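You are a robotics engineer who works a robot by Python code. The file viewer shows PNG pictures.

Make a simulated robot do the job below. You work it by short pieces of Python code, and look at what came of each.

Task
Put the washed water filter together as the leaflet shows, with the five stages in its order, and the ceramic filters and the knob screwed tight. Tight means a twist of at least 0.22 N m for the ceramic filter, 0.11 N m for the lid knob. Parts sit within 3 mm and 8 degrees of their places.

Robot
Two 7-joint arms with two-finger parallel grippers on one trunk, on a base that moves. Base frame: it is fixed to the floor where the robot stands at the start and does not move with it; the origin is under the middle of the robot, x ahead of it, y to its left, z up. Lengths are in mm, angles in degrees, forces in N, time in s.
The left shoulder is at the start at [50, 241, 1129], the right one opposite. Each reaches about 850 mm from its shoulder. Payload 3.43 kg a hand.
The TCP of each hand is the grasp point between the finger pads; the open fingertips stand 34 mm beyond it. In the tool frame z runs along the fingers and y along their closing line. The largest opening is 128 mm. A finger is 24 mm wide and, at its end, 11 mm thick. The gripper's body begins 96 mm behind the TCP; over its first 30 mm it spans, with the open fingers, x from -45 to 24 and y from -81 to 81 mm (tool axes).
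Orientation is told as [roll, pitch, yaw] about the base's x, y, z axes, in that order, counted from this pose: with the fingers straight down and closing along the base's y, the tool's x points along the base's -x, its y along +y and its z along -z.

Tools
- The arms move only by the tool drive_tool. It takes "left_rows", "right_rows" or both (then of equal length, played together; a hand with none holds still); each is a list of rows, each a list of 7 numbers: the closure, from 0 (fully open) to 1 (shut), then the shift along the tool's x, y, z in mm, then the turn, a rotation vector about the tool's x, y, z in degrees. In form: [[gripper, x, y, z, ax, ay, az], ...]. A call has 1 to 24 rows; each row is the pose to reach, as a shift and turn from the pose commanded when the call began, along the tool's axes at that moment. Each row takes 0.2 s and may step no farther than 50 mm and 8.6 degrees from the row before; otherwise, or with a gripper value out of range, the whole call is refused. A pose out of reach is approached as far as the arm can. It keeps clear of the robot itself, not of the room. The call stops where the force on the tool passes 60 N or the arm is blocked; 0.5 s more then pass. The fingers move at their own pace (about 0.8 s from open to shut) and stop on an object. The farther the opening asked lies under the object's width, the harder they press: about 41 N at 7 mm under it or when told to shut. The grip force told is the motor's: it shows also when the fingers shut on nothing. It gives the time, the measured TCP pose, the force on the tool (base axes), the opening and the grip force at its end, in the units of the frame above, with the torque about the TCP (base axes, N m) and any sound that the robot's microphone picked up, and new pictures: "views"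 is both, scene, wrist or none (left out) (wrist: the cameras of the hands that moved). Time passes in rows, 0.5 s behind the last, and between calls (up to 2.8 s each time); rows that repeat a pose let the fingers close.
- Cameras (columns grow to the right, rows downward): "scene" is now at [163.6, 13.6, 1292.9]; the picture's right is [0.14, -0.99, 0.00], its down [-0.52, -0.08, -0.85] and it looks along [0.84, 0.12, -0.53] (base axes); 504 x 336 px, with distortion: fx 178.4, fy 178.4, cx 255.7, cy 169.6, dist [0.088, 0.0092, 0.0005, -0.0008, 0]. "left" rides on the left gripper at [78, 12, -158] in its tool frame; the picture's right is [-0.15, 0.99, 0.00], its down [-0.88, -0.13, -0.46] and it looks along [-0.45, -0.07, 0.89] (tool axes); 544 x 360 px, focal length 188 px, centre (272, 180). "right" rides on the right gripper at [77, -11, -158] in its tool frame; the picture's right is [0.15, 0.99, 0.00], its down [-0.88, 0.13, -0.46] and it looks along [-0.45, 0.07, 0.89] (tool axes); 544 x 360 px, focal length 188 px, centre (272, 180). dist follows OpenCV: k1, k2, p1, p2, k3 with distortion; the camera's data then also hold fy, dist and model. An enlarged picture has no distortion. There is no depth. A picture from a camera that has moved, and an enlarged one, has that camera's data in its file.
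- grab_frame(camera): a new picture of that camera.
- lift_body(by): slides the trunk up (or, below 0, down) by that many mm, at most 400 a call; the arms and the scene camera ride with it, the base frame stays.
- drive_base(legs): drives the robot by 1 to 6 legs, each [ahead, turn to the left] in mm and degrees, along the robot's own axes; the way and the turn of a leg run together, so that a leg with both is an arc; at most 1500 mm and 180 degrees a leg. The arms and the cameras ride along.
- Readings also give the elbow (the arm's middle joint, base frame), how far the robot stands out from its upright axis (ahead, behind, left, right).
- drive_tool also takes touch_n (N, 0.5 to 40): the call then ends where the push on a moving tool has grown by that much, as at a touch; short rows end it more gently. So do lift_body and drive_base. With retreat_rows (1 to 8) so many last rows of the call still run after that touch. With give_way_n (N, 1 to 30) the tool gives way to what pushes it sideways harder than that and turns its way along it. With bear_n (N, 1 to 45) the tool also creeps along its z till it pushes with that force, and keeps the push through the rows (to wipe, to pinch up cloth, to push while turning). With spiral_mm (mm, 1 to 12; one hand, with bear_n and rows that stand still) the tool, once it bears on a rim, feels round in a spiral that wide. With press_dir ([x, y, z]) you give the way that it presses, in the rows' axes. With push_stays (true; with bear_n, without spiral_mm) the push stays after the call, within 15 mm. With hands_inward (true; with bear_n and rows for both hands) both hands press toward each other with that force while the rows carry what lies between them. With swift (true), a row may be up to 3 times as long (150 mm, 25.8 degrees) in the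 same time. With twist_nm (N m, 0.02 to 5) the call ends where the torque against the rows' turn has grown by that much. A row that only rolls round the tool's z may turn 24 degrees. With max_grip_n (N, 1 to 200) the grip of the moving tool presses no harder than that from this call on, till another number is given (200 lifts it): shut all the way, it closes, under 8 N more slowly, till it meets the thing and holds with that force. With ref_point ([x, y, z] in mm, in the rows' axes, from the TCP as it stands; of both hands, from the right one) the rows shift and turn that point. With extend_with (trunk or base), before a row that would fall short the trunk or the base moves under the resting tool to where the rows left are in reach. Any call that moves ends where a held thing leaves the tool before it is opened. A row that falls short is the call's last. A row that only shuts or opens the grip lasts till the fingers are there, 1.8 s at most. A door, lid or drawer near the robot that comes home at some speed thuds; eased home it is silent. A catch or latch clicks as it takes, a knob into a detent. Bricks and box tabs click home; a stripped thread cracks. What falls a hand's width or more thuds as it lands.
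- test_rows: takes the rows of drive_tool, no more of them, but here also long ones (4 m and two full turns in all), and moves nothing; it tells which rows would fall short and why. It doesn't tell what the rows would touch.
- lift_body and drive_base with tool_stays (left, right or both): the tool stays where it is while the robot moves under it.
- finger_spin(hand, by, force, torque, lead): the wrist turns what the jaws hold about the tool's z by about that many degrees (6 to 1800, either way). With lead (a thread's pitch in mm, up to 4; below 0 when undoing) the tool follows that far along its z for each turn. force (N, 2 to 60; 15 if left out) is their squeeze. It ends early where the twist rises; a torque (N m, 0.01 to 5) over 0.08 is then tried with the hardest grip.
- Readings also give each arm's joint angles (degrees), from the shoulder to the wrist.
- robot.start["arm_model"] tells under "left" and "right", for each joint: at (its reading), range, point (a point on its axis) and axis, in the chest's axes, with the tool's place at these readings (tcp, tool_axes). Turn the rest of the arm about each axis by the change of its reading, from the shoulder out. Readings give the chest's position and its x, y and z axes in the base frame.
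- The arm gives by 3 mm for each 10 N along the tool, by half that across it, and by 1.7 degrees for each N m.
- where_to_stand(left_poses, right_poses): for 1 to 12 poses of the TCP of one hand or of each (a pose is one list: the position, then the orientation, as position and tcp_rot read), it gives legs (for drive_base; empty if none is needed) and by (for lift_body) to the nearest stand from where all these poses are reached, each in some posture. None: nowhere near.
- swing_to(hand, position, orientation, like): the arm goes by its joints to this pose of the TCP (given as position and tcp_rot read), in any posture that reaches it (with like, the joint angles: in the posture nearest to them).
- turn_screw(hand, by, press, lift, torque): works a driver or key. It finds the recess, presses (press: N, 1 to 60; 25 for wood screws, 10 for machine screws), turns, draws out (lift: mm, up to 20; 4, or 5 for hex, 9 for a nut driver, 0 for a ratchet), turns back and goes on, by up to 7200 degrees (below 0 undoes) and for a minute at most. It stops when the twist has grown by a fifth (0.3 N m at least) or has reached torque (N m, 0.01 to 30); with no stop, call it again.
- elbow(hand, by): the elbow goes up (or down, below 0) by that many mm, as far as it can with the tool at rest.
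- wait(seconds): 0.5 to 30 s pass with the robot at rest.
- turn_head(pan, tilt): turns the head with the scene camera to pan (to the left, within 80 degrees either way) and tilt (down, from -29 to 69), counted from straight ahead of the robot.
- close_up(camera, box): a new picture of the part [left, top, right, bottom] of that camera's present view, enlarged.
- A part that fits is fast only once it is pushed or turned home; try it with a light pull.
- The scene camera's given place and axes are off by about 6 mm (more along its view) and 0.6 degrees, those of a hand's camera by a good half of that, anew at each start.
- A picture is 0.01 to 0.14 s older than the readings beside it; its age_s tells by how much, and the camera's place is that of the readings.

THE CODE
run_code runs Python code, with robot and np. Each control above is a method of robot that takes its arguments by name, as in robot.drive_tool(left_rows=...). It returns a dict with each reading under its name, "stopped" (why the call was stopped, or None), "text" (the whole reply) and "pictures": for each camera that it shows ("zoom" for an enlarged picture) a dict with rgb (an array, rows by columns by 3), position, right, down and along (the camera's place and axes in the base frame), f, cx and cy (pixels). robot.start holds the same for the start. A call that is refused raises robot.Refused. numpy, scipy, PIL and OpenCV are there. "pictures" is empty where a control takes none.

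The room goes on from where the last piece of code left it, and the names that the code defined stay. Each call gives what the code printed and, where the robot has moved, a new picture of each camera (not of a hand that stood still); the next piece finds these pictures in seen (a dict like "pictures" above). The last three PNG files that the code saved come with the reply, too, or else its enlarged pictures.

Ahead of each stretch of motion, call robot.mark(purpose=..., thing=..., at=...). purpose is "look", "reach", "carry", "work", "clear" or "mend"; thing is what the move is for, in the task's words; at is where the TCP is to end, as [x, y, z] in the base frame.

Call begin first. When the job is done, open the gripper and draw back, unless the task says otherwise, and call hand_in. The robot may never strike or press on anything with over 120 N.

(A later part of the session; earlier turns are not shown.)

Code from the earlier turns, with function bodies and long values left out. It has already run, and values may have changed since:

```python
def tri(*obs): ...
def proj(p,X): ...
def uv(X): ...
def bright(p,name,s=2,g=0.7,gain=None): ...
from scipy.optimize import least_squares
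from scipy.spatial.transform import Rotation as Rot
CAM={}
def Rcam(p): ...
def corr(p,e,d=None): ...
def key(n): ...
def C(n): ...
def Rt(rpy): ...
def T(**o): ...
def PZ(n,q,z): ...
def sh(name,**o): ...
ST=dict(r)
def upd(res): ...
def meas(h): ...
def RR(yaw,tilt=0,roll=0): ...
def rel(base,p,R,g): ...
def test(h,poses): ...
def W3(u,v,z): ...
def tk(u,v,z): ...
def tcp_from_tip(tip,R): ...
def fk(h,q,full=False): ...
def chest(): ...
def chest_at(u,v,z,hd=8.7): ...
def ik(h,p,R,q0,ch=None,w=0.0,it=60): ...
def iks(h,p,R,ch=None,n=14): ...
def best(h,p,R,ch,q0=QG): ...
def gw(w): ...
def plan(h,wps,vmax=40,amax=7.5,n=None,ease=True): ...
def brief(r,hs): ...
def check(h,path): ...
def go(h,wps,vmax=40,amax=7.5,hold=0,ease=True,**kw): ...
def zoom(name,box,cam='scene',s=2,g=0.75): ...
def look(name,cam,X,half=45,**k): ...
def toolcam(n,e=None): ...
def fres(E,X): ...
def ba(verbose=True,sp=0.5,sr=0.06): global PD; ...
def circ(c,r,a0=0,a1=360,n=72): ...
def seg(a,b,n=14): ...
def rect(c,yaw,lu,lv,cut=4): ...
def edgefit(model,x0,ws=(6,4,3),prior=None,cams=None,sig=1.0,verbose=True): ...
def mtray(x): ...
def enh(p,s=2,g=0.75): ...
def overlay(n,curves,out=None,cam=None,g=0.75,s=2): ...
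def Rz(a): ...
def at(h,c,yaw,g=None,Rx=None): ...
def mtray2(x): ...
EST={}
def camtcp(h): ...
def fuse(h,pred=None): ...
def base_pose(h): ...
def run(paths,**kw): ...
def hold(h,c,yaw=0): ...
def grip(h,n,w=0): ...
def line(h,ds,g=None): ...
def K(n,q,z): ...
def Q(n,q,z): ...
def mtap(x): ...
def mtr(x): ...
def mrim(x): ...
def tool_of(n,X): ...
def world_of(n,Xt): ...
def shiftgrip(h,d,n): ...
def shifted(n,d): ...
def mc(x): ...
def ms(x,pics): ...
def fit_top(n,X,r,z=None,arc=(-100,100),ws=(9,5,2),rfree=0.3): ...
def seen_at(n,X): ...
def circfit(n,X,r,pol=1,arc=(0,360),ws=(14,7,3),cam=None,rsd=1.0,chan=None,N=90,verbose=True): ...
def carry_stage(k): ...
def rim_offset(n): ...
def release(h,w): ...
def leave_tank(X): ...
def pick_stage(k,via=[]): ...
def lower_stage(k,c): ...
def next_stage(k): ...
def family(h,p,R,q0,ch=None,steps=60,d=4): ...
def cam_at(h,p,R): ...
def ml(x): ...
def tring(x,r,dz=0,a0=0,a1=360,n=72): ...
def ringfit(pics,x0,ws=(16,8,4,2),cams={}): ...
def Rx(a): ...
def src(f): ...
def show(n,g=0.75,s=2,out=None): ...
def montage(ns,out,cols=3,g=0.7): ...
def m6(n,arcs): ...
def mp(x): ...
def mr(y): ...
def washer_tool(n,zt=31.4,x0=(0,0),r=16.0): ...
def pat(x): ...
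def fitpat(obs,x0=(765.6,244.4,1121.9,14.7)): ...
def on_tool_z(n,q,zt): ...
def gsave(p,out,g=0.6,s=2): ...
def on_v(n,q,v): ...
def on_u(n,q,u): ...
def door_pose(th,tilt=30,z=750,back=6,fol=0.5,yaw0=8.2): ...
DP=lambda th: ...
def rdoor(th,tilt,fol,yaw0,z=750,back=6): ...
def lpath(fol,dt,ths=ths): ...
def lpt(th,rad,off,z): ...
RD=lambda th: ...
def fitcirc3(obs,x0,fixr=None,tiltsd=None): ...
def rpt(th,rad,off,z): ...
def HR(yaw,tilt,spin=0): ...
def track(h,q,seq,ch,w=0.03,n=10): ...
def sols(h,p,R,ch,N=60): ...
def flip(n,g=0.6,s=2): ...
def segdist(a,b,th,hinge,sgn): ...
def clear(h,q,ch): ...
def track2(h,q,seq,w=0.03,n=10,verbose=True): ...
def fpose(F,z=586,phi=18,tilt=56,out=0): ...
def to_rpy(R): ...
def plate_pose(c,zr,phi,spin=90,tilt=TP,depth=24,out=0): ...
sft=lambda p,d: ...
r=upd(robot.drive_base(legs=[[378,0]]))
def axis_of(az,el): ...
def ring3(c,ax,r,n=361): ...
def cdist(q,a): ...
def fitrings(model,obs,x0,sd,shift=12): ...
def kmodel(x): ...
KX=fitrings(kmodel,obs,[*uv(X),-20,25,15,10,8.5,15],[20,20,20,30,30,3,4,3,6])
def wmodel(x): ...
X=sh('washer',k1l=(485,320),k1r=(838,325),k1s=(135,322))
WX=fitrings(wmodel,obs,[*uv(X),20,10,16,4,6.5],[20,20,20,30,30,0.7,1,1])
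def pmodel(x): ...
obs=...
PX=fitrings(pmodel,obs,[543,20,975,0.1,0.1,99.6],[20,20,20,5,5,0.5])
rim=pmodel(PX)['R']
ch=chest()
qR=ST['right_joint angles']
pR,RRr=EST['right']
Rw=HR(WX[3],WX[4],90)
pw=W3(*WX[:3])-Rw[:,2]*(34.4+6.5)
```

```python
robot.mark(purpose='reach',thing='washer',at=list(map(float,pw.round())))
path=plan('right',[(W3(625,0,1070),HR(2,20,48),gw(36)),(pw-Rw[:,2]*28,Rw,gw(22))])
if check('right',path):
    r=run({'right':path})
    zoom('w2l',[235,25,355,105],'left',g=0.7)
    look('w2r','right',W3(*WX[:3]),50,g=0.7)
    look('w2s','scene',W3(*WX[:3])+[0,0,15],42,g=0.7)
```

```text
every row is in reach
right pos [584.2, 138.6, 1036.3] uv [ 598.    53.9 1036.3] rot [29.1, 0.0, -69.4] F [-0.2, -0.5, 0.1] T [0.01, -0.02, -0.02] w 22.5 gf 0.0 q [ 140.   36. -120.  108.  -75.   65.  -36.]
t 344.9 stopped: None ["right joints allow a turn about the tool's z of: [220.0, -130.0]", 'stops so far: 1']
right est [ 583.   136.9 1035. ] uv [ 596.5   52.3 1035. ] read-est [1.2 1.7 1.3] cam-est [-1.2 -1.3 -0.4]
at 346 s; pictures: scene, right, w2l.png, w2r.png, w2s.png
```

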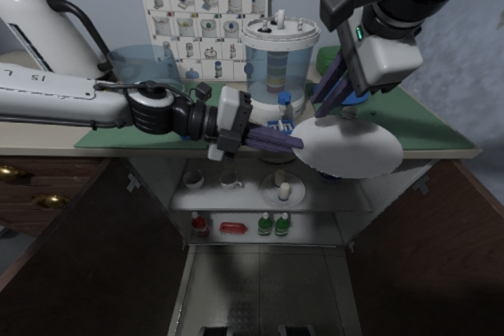

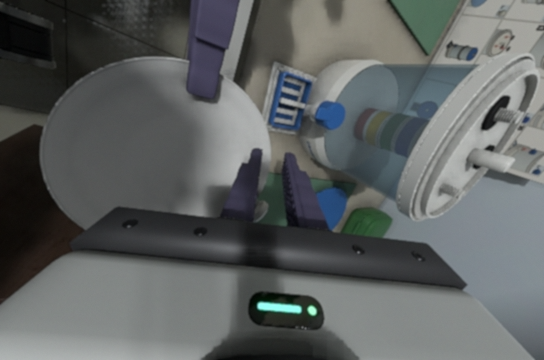

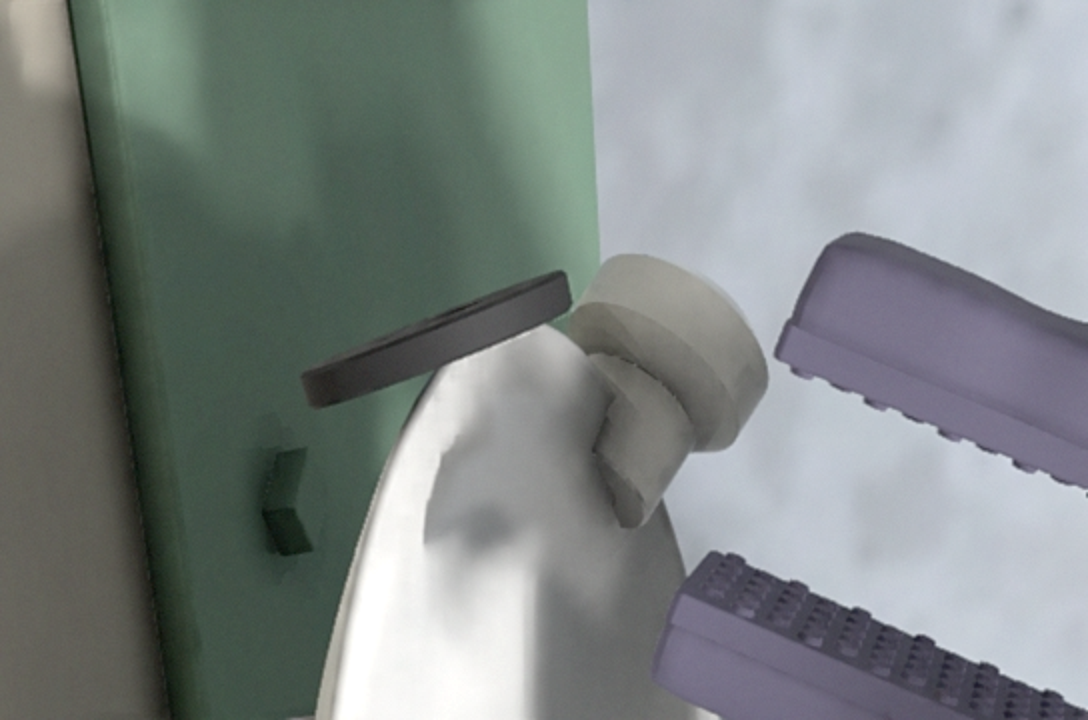

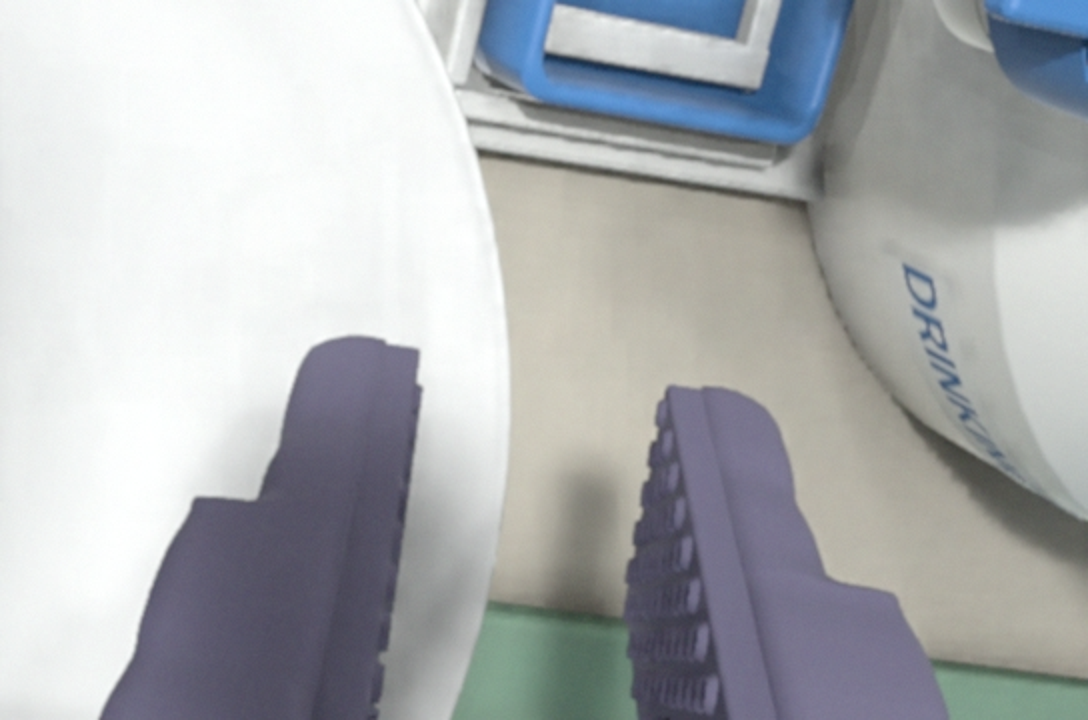

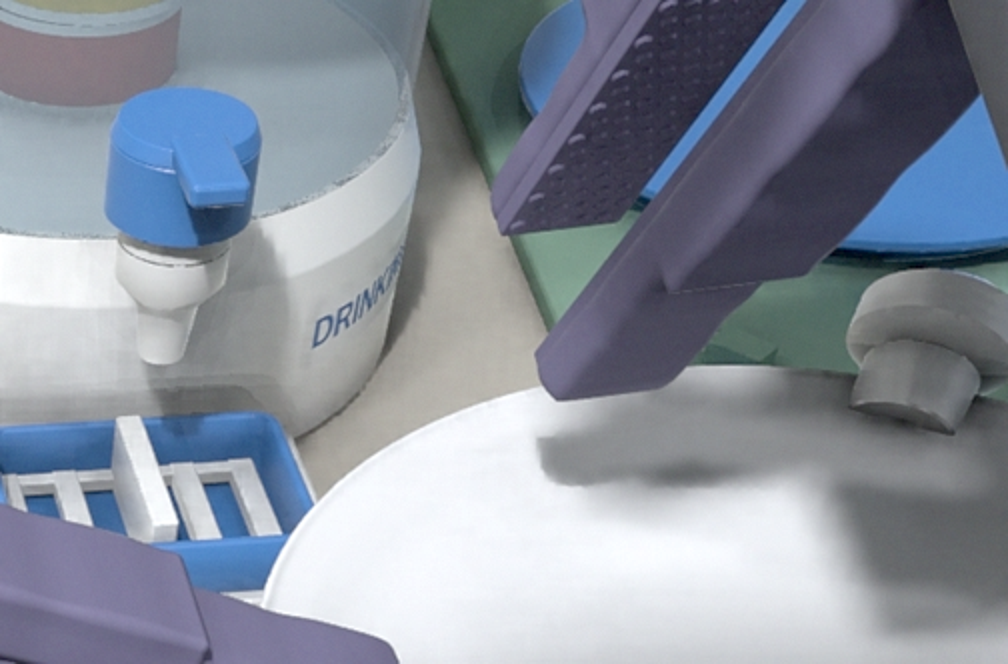

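```python
for cam in ['scene','left','right']:
    r=robot.grab_frame(camera=cam); print({k:v for k,v in r.items() if k!='pictures'})
    p=list(r['pictures'].values())[0]
    gsave(p,'now_%s.png'%cam)
```

```text
{'stopped': None, 'text': 'taken', 'taken': ''}
{'stopped': None, 'text': 'taken', 'taken': ''}
{'stopped': None, 'text': 'taken', 'taken': ''}
at 346 s; pictures: now_scene.png, now_left.png, now_right.png
```

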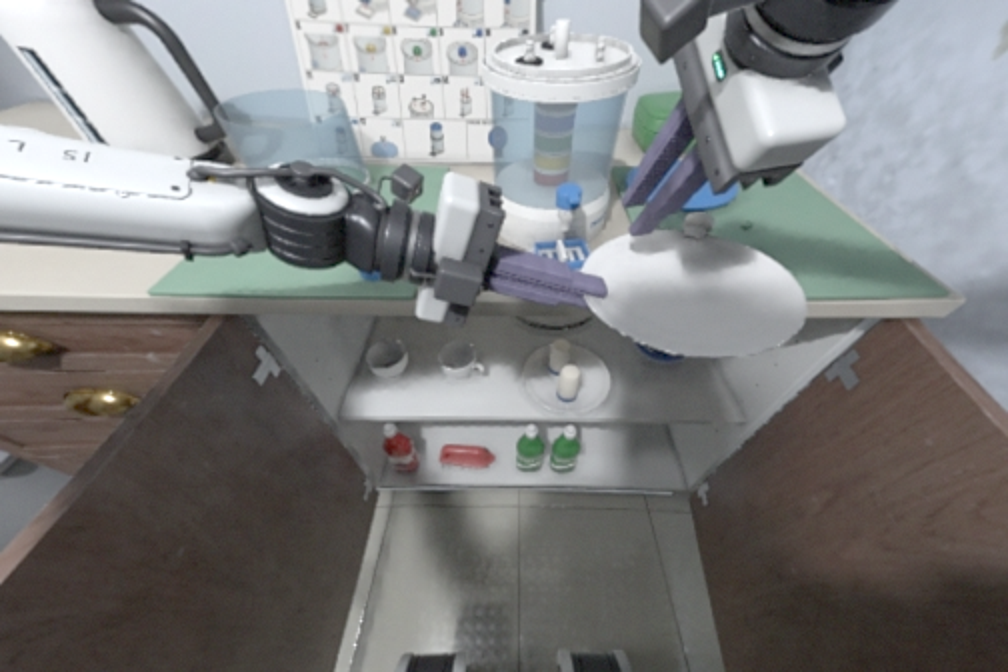

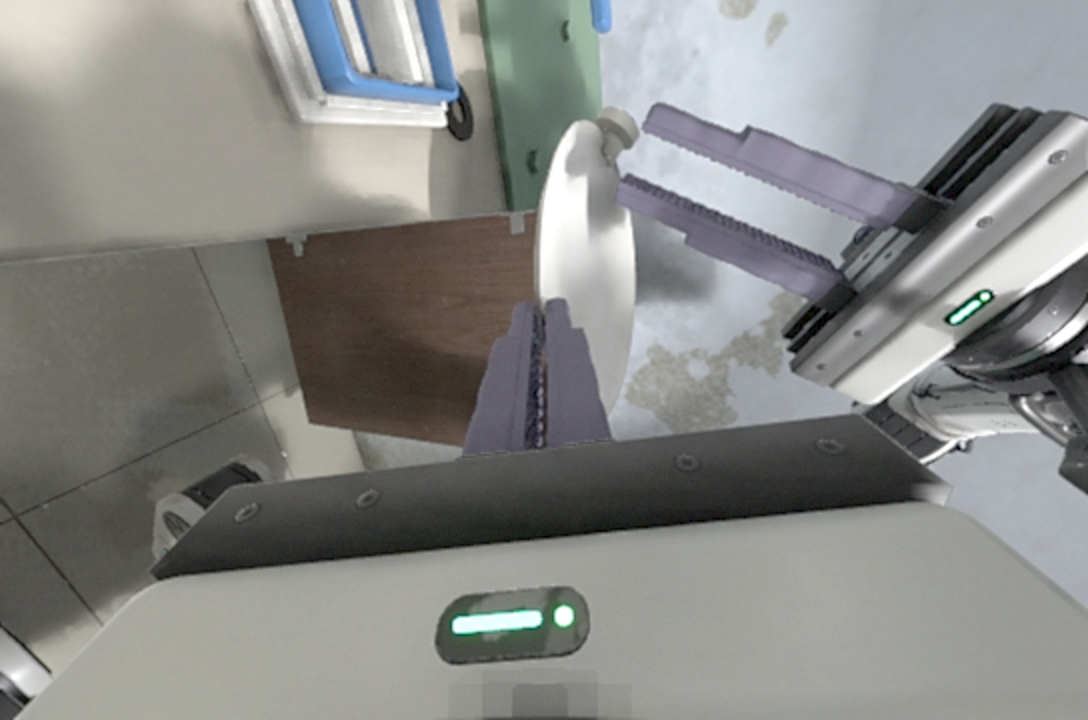

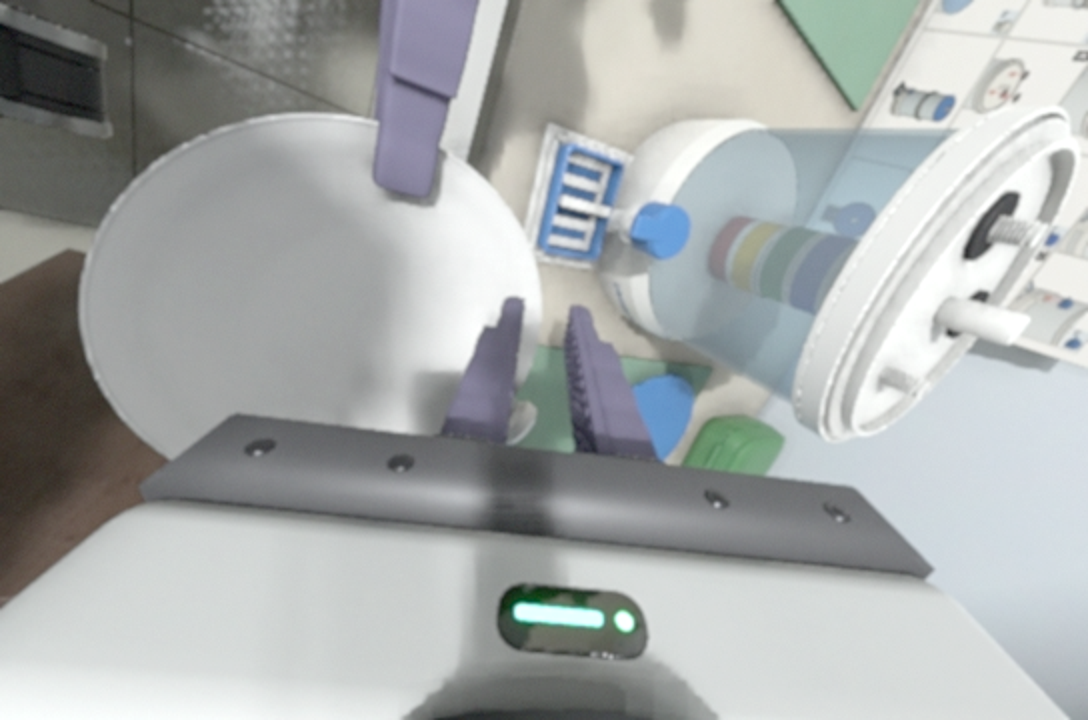

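```python
zoom('k3l',[205,30,335,116],'left',g=0.7)
look('k3s','scene',W3(*KX[:3]),28,g=0.7)
for n in ['k3l','k3s']:
    overlay(n,[c[::9] for c in list(kmodel(KX).values())])
```

```text
at 346 s; pictures: k3l.png, k3s.png
```

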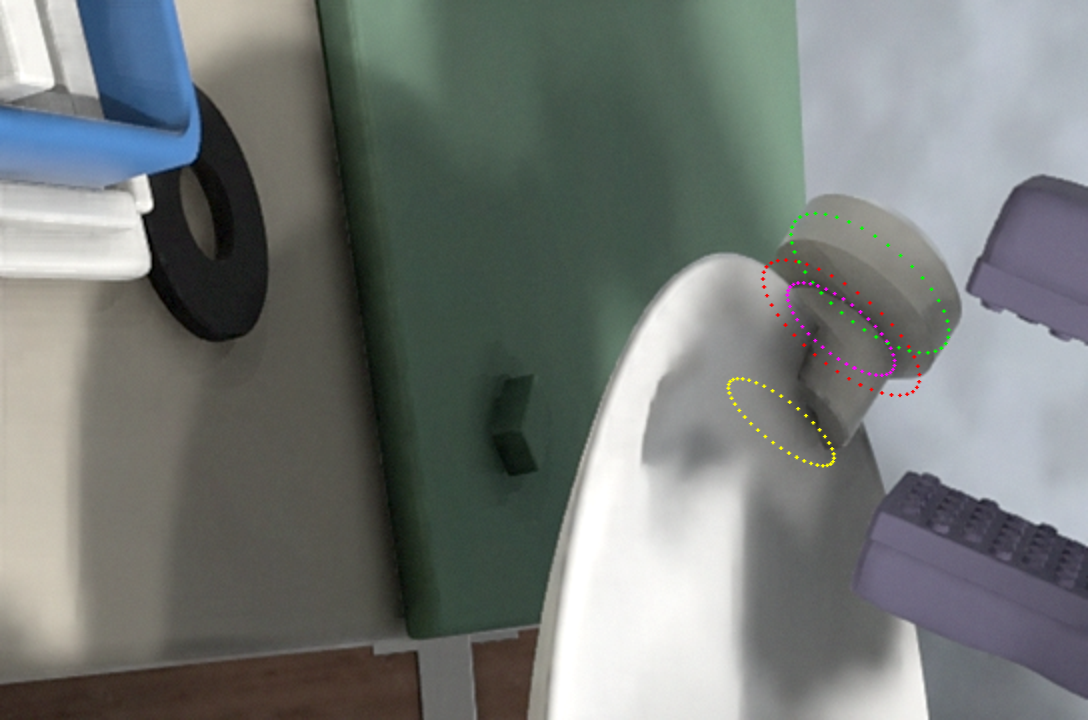

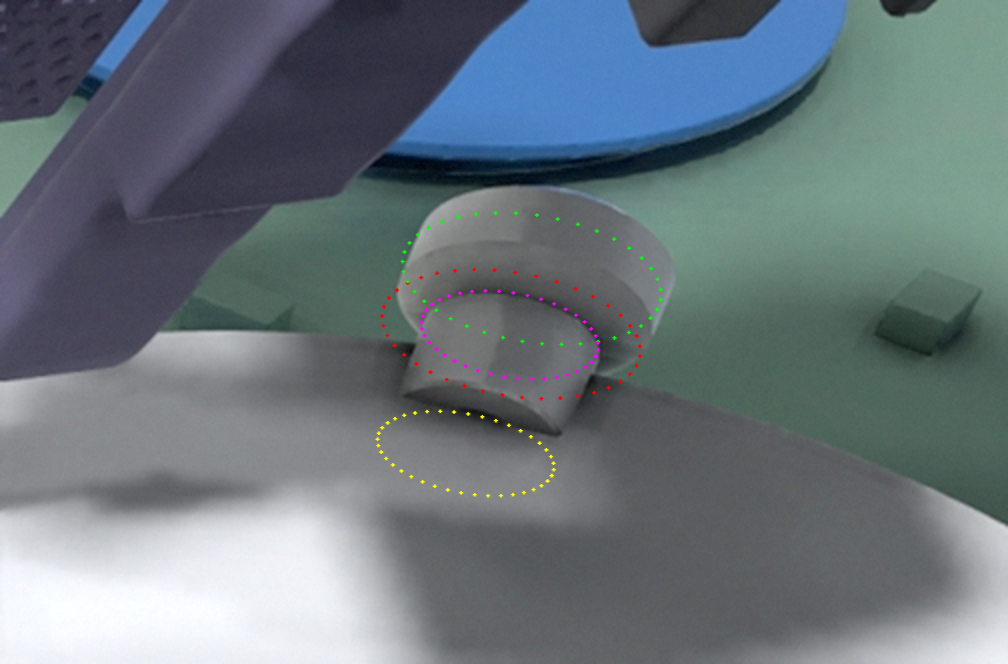

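```python
KAZ,KEL=-26.0,33.0
kb=W3(633,-26.3,979); rad=axis_of(KAZ,0)
Rk=HR(KAZ,0); pk=kb+rad*9.5; pk[2]=971+34.4
robot.mark(purpose='reach',thing='lid knob',at=list(map(float,pk.round())))
path=plan('right',[(W3(622,10,1056),HR(-8,14,40),gw(44)),(pk+[0,0,40],Rk,gw(54)),(pk,Rk,gw(52))],vmax=40,amax=8)
path+=[(pk,Rk,1.0)]
print(len(path))
for p in path: print(uv(p[0]+p[1][:,2]*34.4),round(128*(1-p[2])))
if check('right',path):
    r=run({'right':path},max_grip_n=30)
    zoom('k4l',[245,30,345,96],'left',g=0.7)
    look('k4r','right',kb,40,g=0.7)
    look('k4s','scene',kb,30,g=0.7)
```

```text
13
[ 613.5   54.2 1006.4] 23
[ 615.6   49.1 1010.6] 26
[ 619.    40.5 1015.9] 30
[ 622.5   30.9 1019.7] 35
[ 626.2   20.5 1022. ] 39
[ 630.     9.6 1022.6] 44
[ 634.2   -2.3 1021.6] 47
[ 638.9  -16.6 1019. ] 49
[ 641.9  -27.7 1014.9] 52
[ 641.5  -30.5 1006. ] 53
[641.5 -30.5 980.5] 52
[641.5 -30.5 971. ] 52
[641.5 -30.5 971. ] 0
every row is in reach
right pos [639.7, 60.5, 1004.9] uv [ 641.8  -31.4 1004.9] rot [0.2, -0.4, -17.3] F [1.3, -0.2, 0.9] T [0.08, -0.16, 0.1] w 30.9 gf 26.0 q [ 122.   30. -114.   70.  -62.   93. -119.]
t 351.6 stopped: None ["right joints allow a turn about the tool's z of: [300.0, -50.0]", 'stops so far: 1']
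right est [ 639.3   60.7 1004.9] uv [ 641.4  -31.1 1004.9] read-est [ 0.4 -0.2  0. ] cam-est [-0.4 -0.8 -0.7]
at 352 s; pictures: scene, right, k4l.png, k4r.png, k4s.png
```

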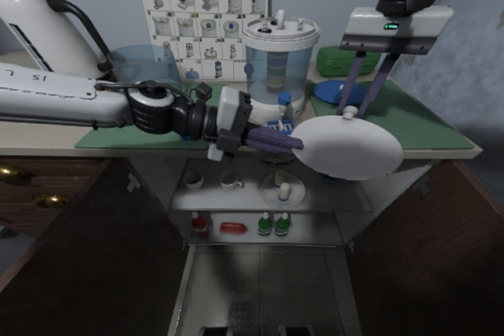

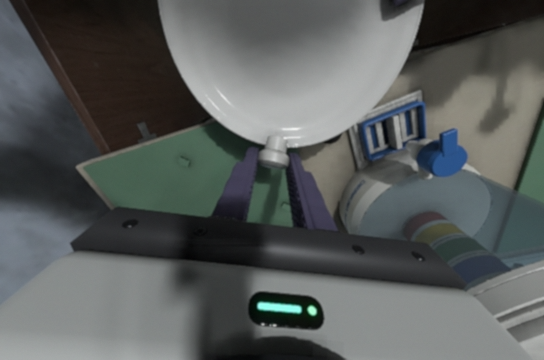

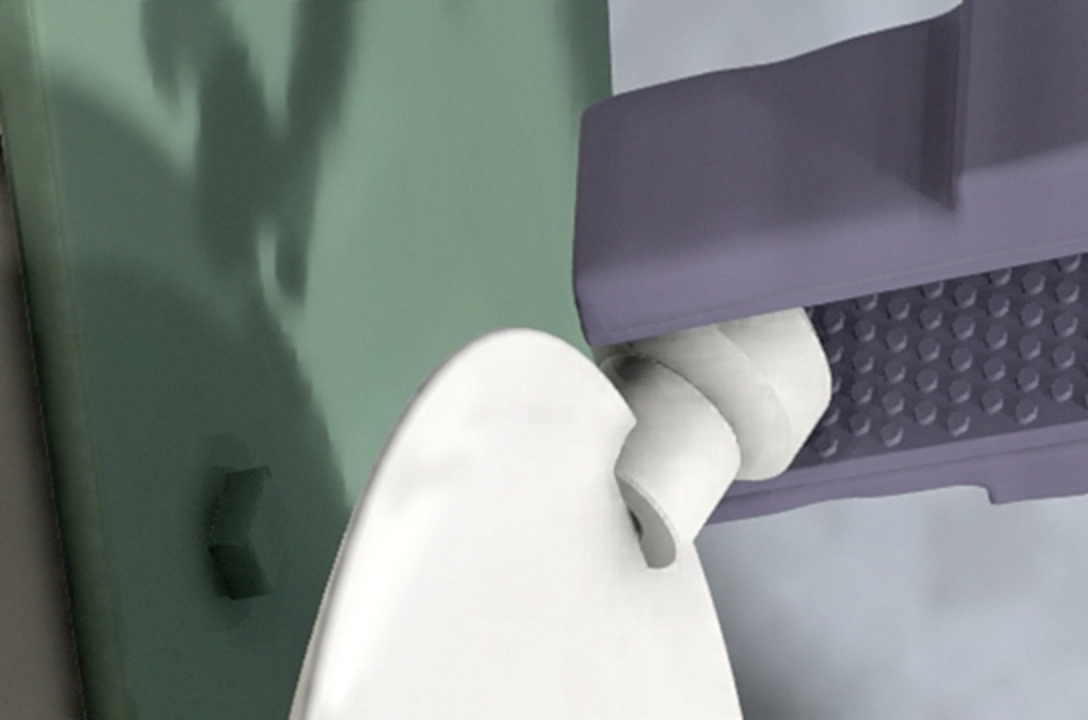

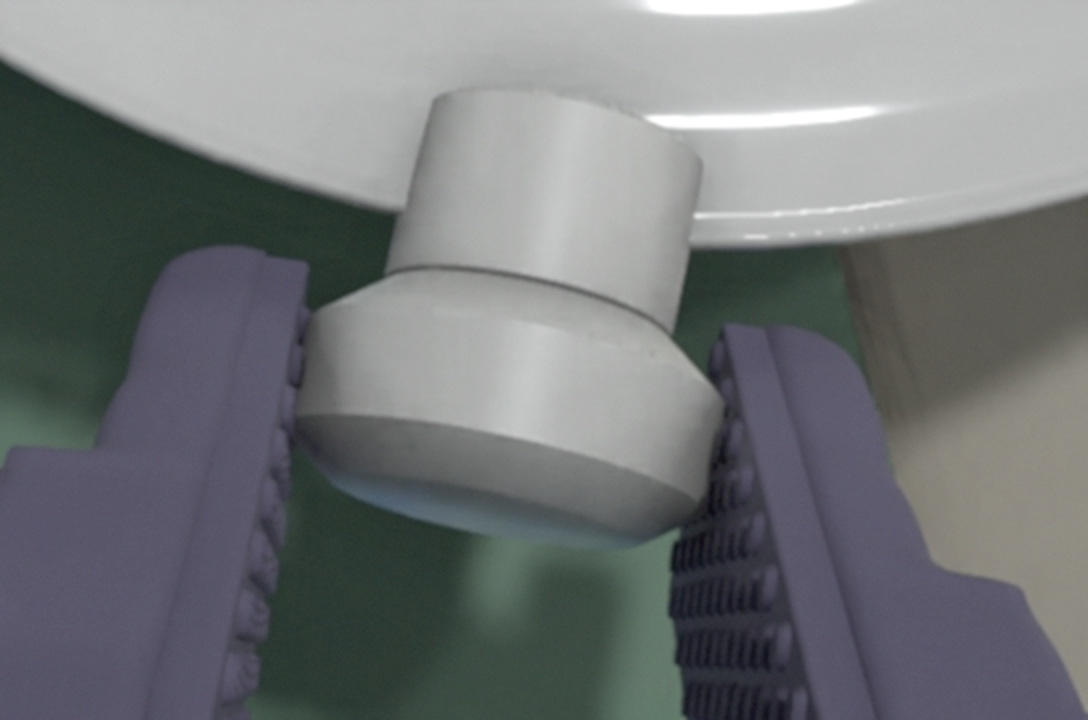

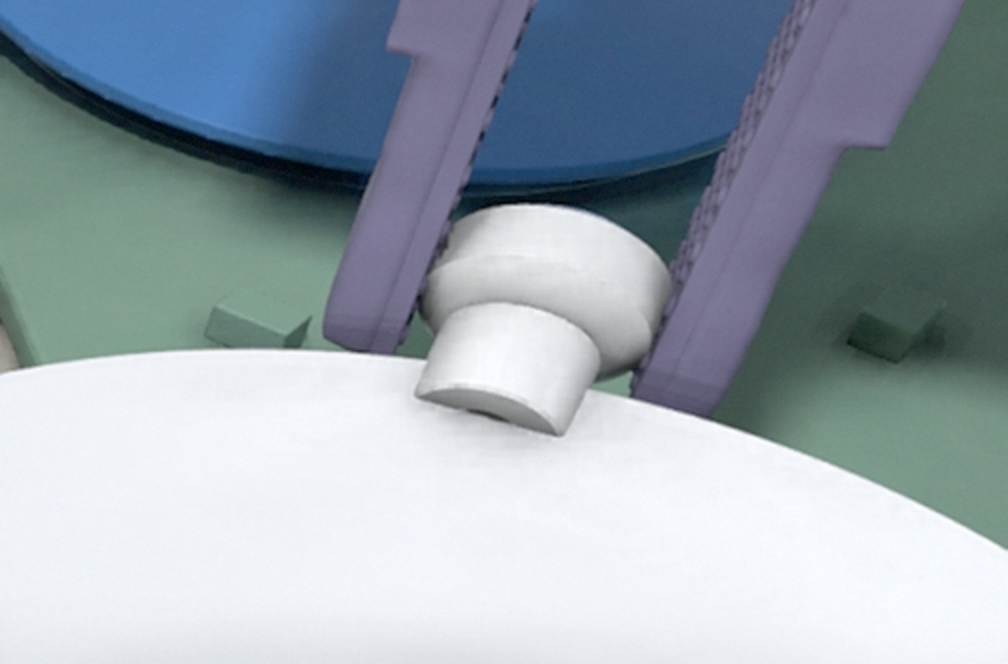

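```python
ax=axis_of(KAZ,28)
robot.mark(purpose='work',thing='lid knob',at=list(map(float,(EST['right'][0]+ax*26).round())))
path=line('right',[ax*d for d in (3,7,12,17,22,26)],1.0)
r=run({'right':path},touch_n=15)
print(r['left_contact_force'],r['left_gripper_width'])
zoom('k5l',[255,5,355,71],'left',g=0.7)
look('k5r','right',kb+ax*26,40,g=0.7)
look('k5s','scene',kb+ax*26,30,g=0.7)
```

```text
right off by [-8.5  7.2 -4.3]
right pos [652.6, 60.8, 1012.8] uv [ 654.6  -32.9 1012.8] rot [0.6, 0.8, -17.1] F [1.2, -1.1, -0.4] T [0.3, 0.14, 0.11] w 31.1 gf 25.9 q [ 121.   28. -113.   63.  -62.   96. -123.]
t 353.4 stopped: stopped in row 6 (right hand): the force on the tool changed by as much as was asked; the commanded pose now lies on the row's line, as far along as the tool got ["right joints allow a turn about the tool's z of: [300.0, -50.0]", 'stops so far: 1', "stopped in row 6 (right hand): the force on the tool changed by as much as was asked; the commanded pose now lies on the row's line, as far along as the tool got"]
right est [ 651.5   59.9 1012.4] uv [ 653.4  -33.6 1012.4] read-est [1.1 0.9 0.4] cam-est [-0.9 -0.7 -0.3]
[0.5, -2.1, -2.9] 4.8
at 353 s; pictures: scene, right, left, k5l.png, k5r.png, k5s.png
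```

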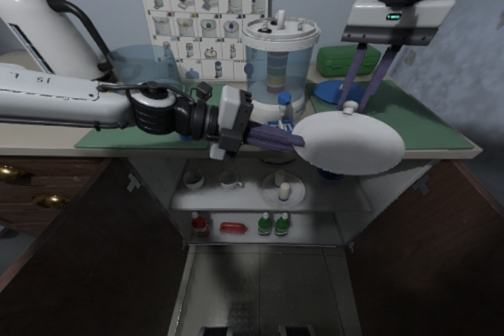

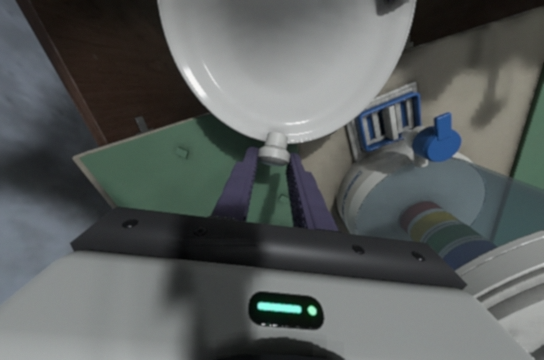

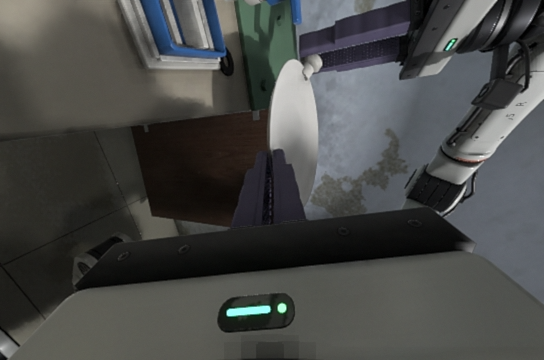

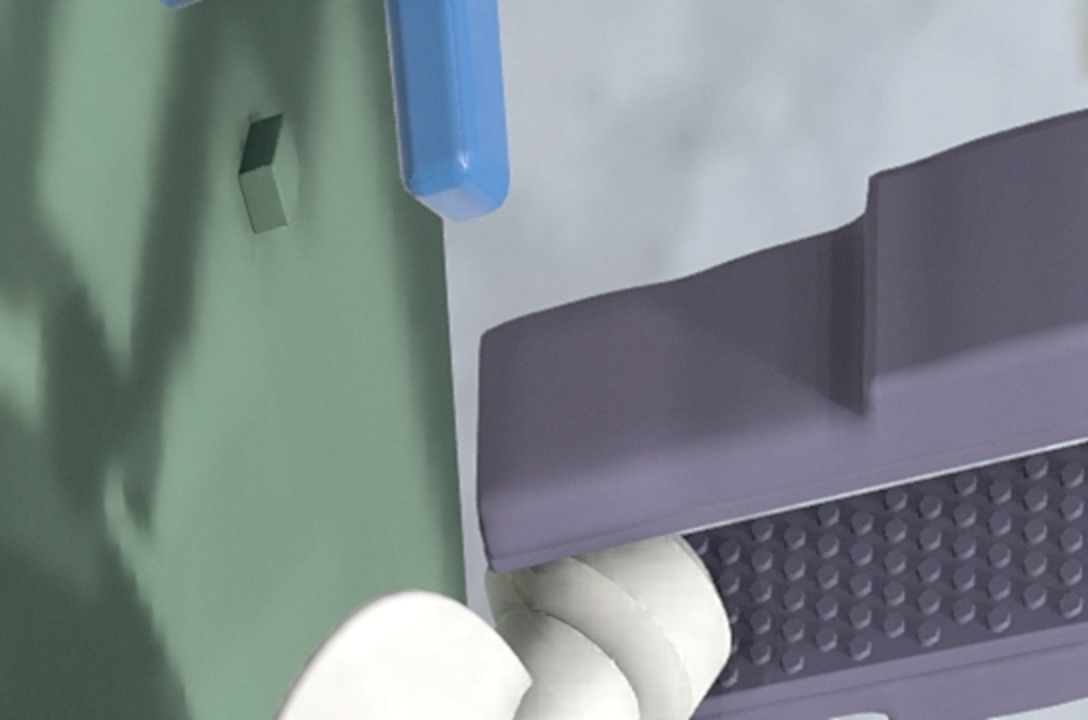

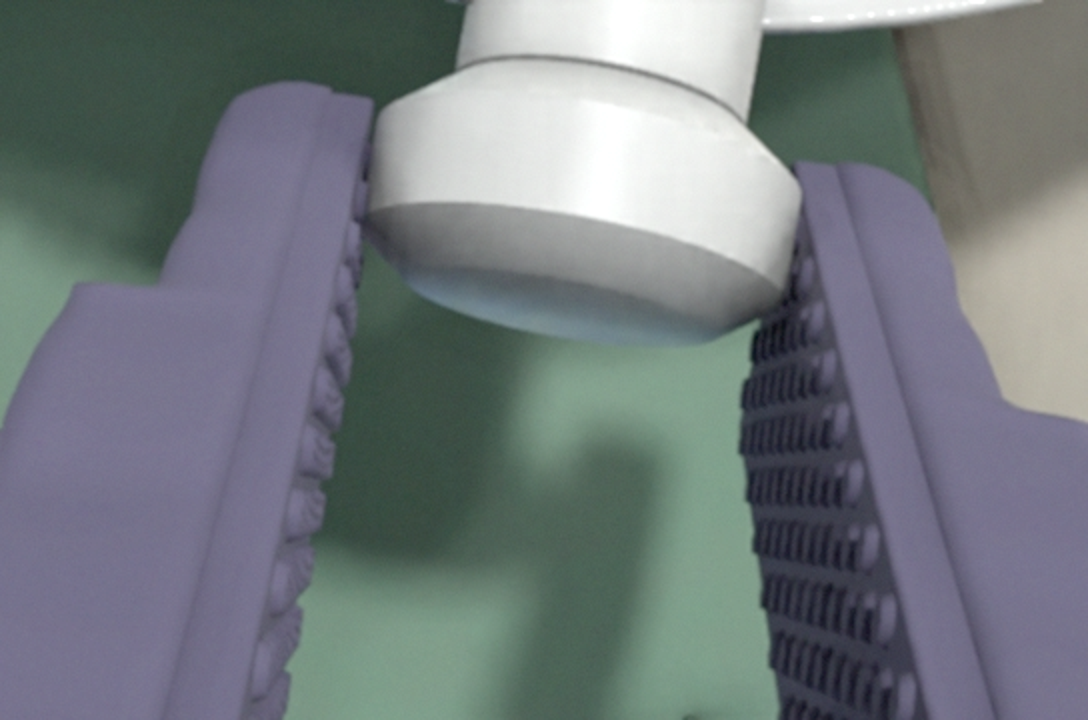

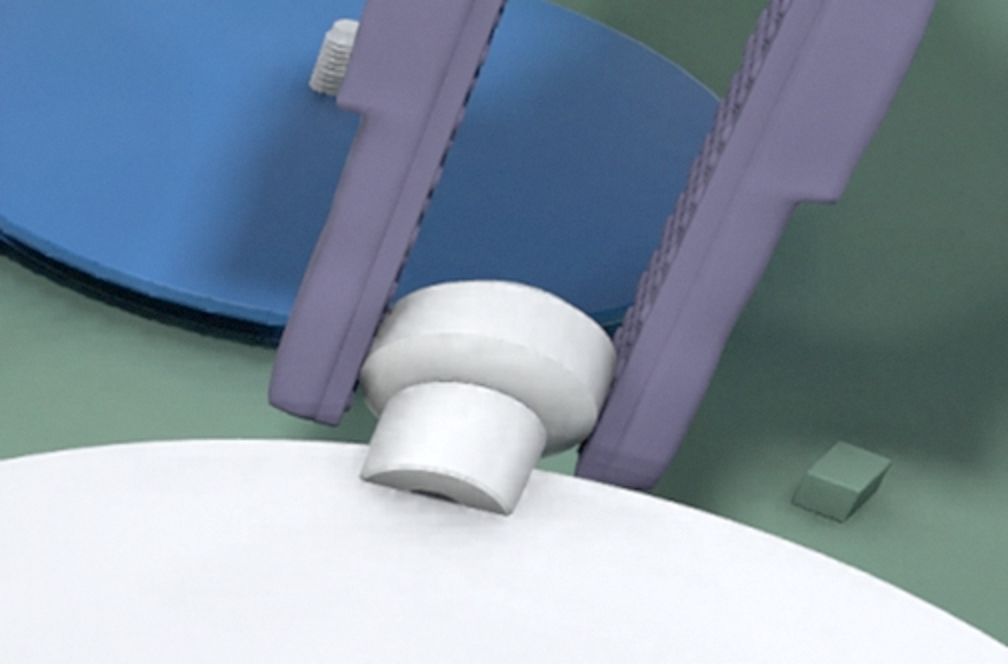

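```python
print(ST['text'])
fuse('left')
zoom('k6l',[275,45,341,89],'left',g=0.8)
zoom('k6r',[240,120,310,166],'right',g=0.8)
```

```text
clock: 353.4
left_position: [514.8, 201.8, 976.8]
left_tcp_rot: [69.9, 0.5, -165.8]
left_contact_force: [0.5, -2.1, -2.9]
left_torque: [0.34, -0.05, -0.38]
left_gripper_width: 4.8
left_finger_force: 41.7
left_joint angles: [109.0, 37.1, -115.6, 109.8, -1.3, 16.0, 5.3]
left_elbow: [291.6, 654.6, 1150.0]
right_position: [652.6, 60.8, 1012.8]
right_tcp_rot: [0.6, 0.8, -17.1]
right_contact_force: [1.2, -1.1, -0.4]
right_torque: [0.3, 0.14, 0.11]
right_gripper_width: 31.1
right_finger_force: 25.9
right_joint angles: [120.7, 27.6, -113.1, 62.8, -61.7, 95.6, -123.1]
right_elbow: [414.8, -120.9, 1209.2]
right joints allow a turn about the tool's z of: [300.0, -50.0]
trunk travel left (down, up): [-242.0, 159.0]
robot x, y, heading: [61.8, 199.2, 9.0]
stands out: [611.0, 280.0, 482.0, 440.0]
chest position: [62.7, 198.1, 1070.3]
chest axes: [[0.9882, 0.1529, -0.0004], [-0.1529, 0.9882, -0.0001], [0.0004, 0.0001, 1.0]]
head pan, tilt: [-0.1, 48.0]
stops so far: 1
stopped in row 6 (right hand): the force on the tool changed by as much as was asked; the commanded pose now lies on the row's line, as far along as the tool got
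left est [513.5 202.3 976.9] uv [537.1 127.  976.9] read-est [ 1.3 -0.5 -0.1] cam-est [-1.   0.4  0.1]
at 353 s; pictures: k6l.png, k6r.png
```

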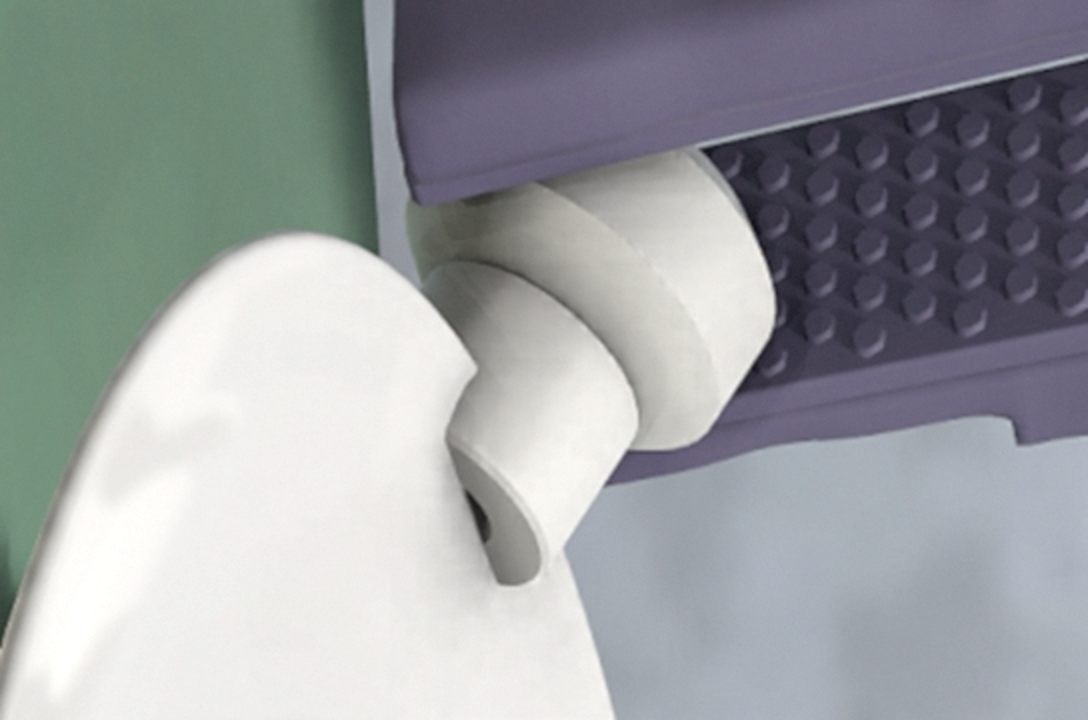

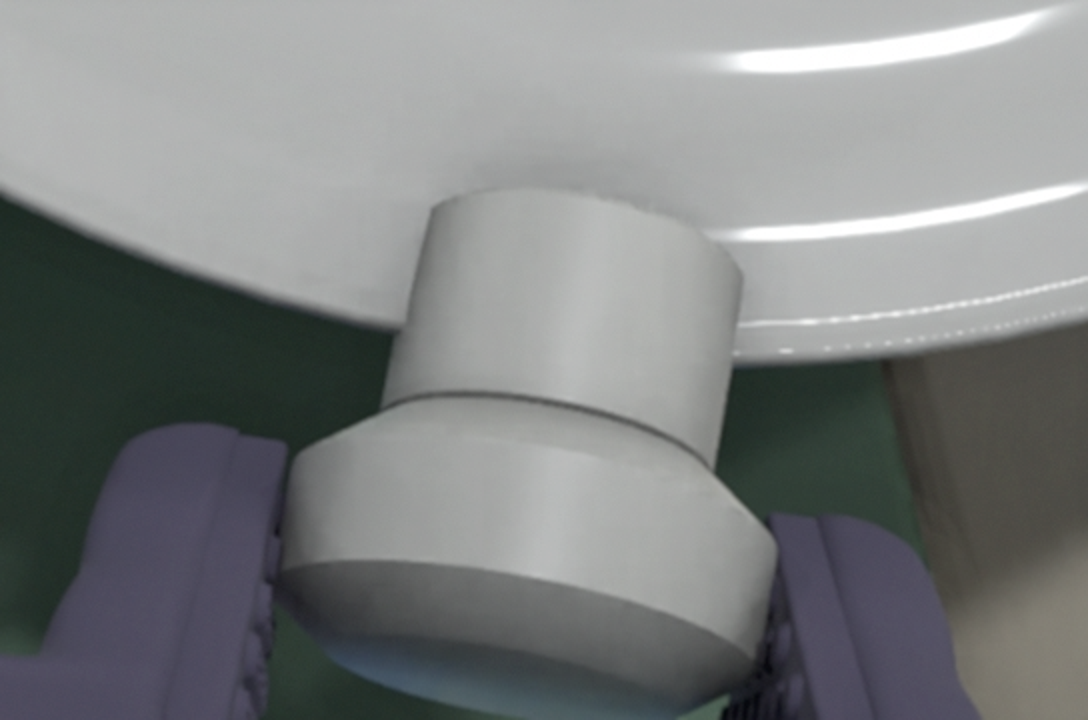

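```python
def kmodel2(x):
    c=W3(*x[:3]); ax=axis_of(x[3],x[4]); return {'A':ring3(c,ax,16),'B':ring3(c+ax*x[5],ax,16),'J':ring3(c-ax*x[6],ax,x[8]),'C':ring3(c-ax*x[7],ax,x[8])}
obs=[('k6r','C',[(432,208),(480,190),(540,187),(620,200),(700,232),(743,275)]),('k6r','J',[(385,405),(430,394),(500,393),(580,408),(660,436),(712,467)]),('k6r','A',[(295,458),(520,447),(640,468),(740,510),(777,545)]),('k6r','B',[(282,572),(350,560),(450,562),(560,582),(670,618),(748,672)]),
('k6l','C',[(449,437),(490,455),(525,500),(541,545),(535,575),(510,585)]),('k6l','J',[(425,280),(455,261),(510,272),(570,310),(620,365),(637,415)]),('k6l','A',[(540,183),(590,212),(650,265),(700,335),(717,400),(700,440),(660,451)]),('k6l','B',[(695,150),(740,200),(770,265),(776,310)])]
KX=fitrings(kmodel2,obs,[644,-28,985,-26,30,8,4,17,11],[20,20,20,30,30,4,4,6,3],shift=20)
kb=W3(*KX[:3]); ax=axis_of(KX[3],KX[4])
print('tool coords: head bottom',tool_of('k6r',kb).round(1),'head top',tool_of('k6r',kb+ax*KX[5]).round(1),'stem end',tool_of('k6r',kb-ax*KX[7]).round(1))
obs=[('k6r','R',[(0,190),(100,236),(200,275),(300,306),(395,329),(740,365),(850,362),(950,355),(1088,338)]),('k6l','R',[(0,640),(50,510),(110,385),(180,290),(250,241),(320,233),(380,256),(430,300),(470,360),(570,555),(595,640),(612,720)])]
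PX=fitrings(pmodel,obs,[545,17,980,-3,-2,100],[20,20,20,3,3,0.5],shift=20)
rim=pmodel(PX)['R']; i=np.linalg.norm(rim-kb,axis=1).argmin(); print('rim',uv(rim[i]),'tool',tool_of('k6r',rim[i]).round(1),'along axis',((rim[i]-kb)@ax).round(1))
for n in ['k6l','k6r']: overlay(n,[c[::9] for c in list(kmodel2(KX).values())]+[rim[::3]])
```

```text
[641.4 -27.8 987.3 -30.   32.9   8.4   4.3  17.8  10.8] {'k6l': [2.0, -4.0], 'k6r': [-14.0, -4.0]} rms 1.22
tool coords: head bottom [12.3  0.8 25. ] head top [ 5.4  0.3 20.4] stem end [27.   2.  34.9]
[540.9  17.1 980.5  -4.5  -1.8 100.4] {'k6l': [-19.0, -3.0], 'k6r': [-2.0, -3.0]} rms 1.32
rim [632.3 -23.9 985.6] tool [22.2  0.4 26.8] along axis -9.1
at 353 s; pictures: k6l.png, k6r.png
```

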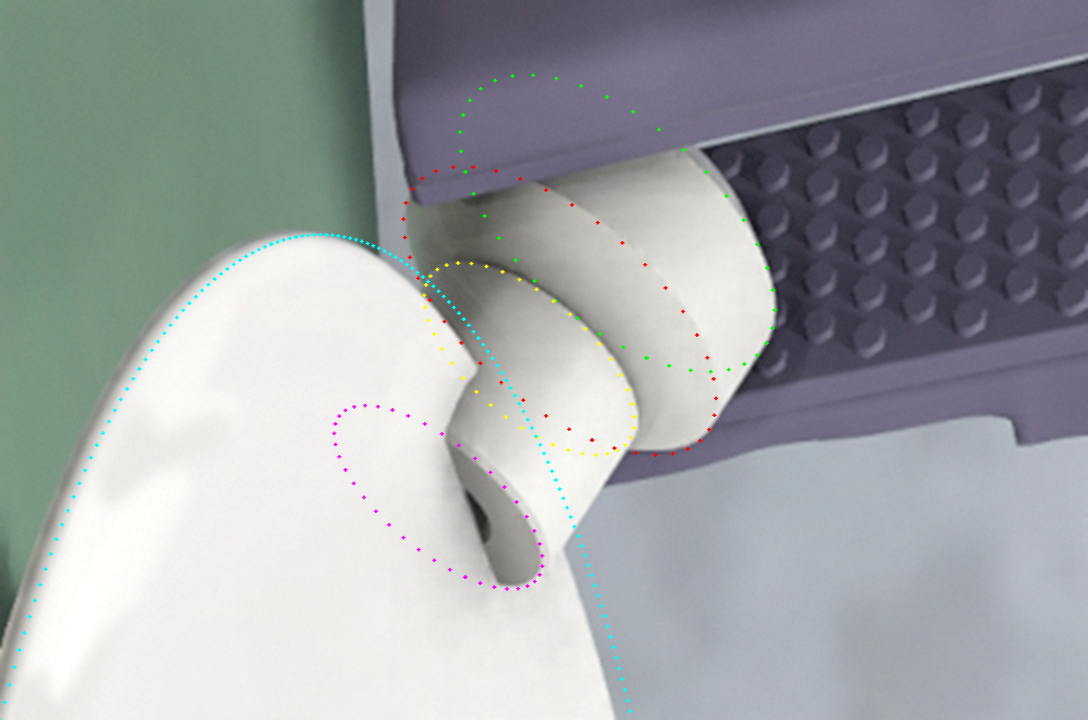

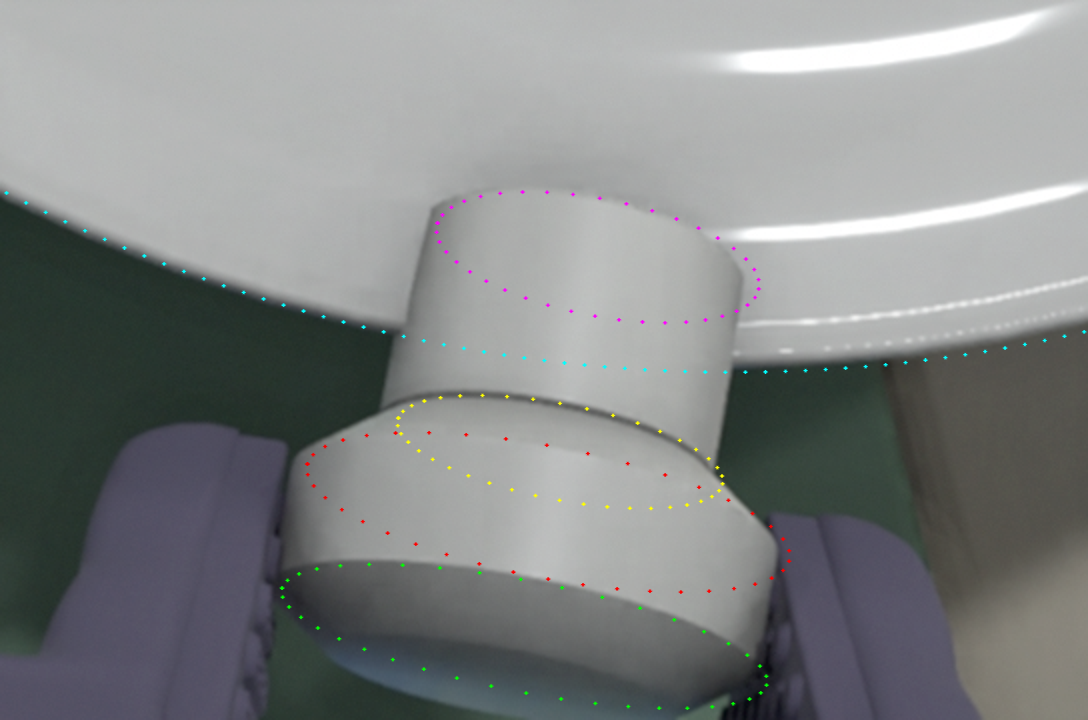

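```python
p0,R0=base_pose('right'); p1=p0+R0@np.array([8.5,0.3,3.0])
robot.mark(purpose='mend',thing='lid knob',at=list(map(float,p1.round())))
r=run({'right':[(p0,R0,gw(38)),(p1,R0,gw(38)),(p1,R0,1.0)]},max_grip_n=200)
print(r['left_position'],r['left_contact_force'],r['left_torque'])
zoom('k7l',[275,45,341,89],'left',g=0.8)
zoom('k7r',[240,130,310,176],'right',g=0.8)
```

```text
right pos [643.8, 64.5, 1010.3] uv [ 646.4  -28.  1010.3] rot [0.6, 0.7, -16.8] F [0.1, 1.7, -0.1] T [-0.08, -0.18, -0.12] w 30.2 gf 41.1 q [ 121.   28. -113.   66.  -62.   95. -121.]
t 355.1 stopped: None ["right joints allow a turn about the tool's z of: [300.0, -50.0]", 'stops so far: 1']
right est [ 643.7   63.2 1009.9] uv [ 646.2  -29.2 1009.9] read-est [0.1 1.3 0.4] cam-est [ 0.3 -0.4  0.1]
[515.6, 201.6, 976.9] [-0.5, -1.3, -2.8] [0.46, 0.19, -0.09]
at 355 s; pictures: scene, right, k7l.png, k7r.png
```

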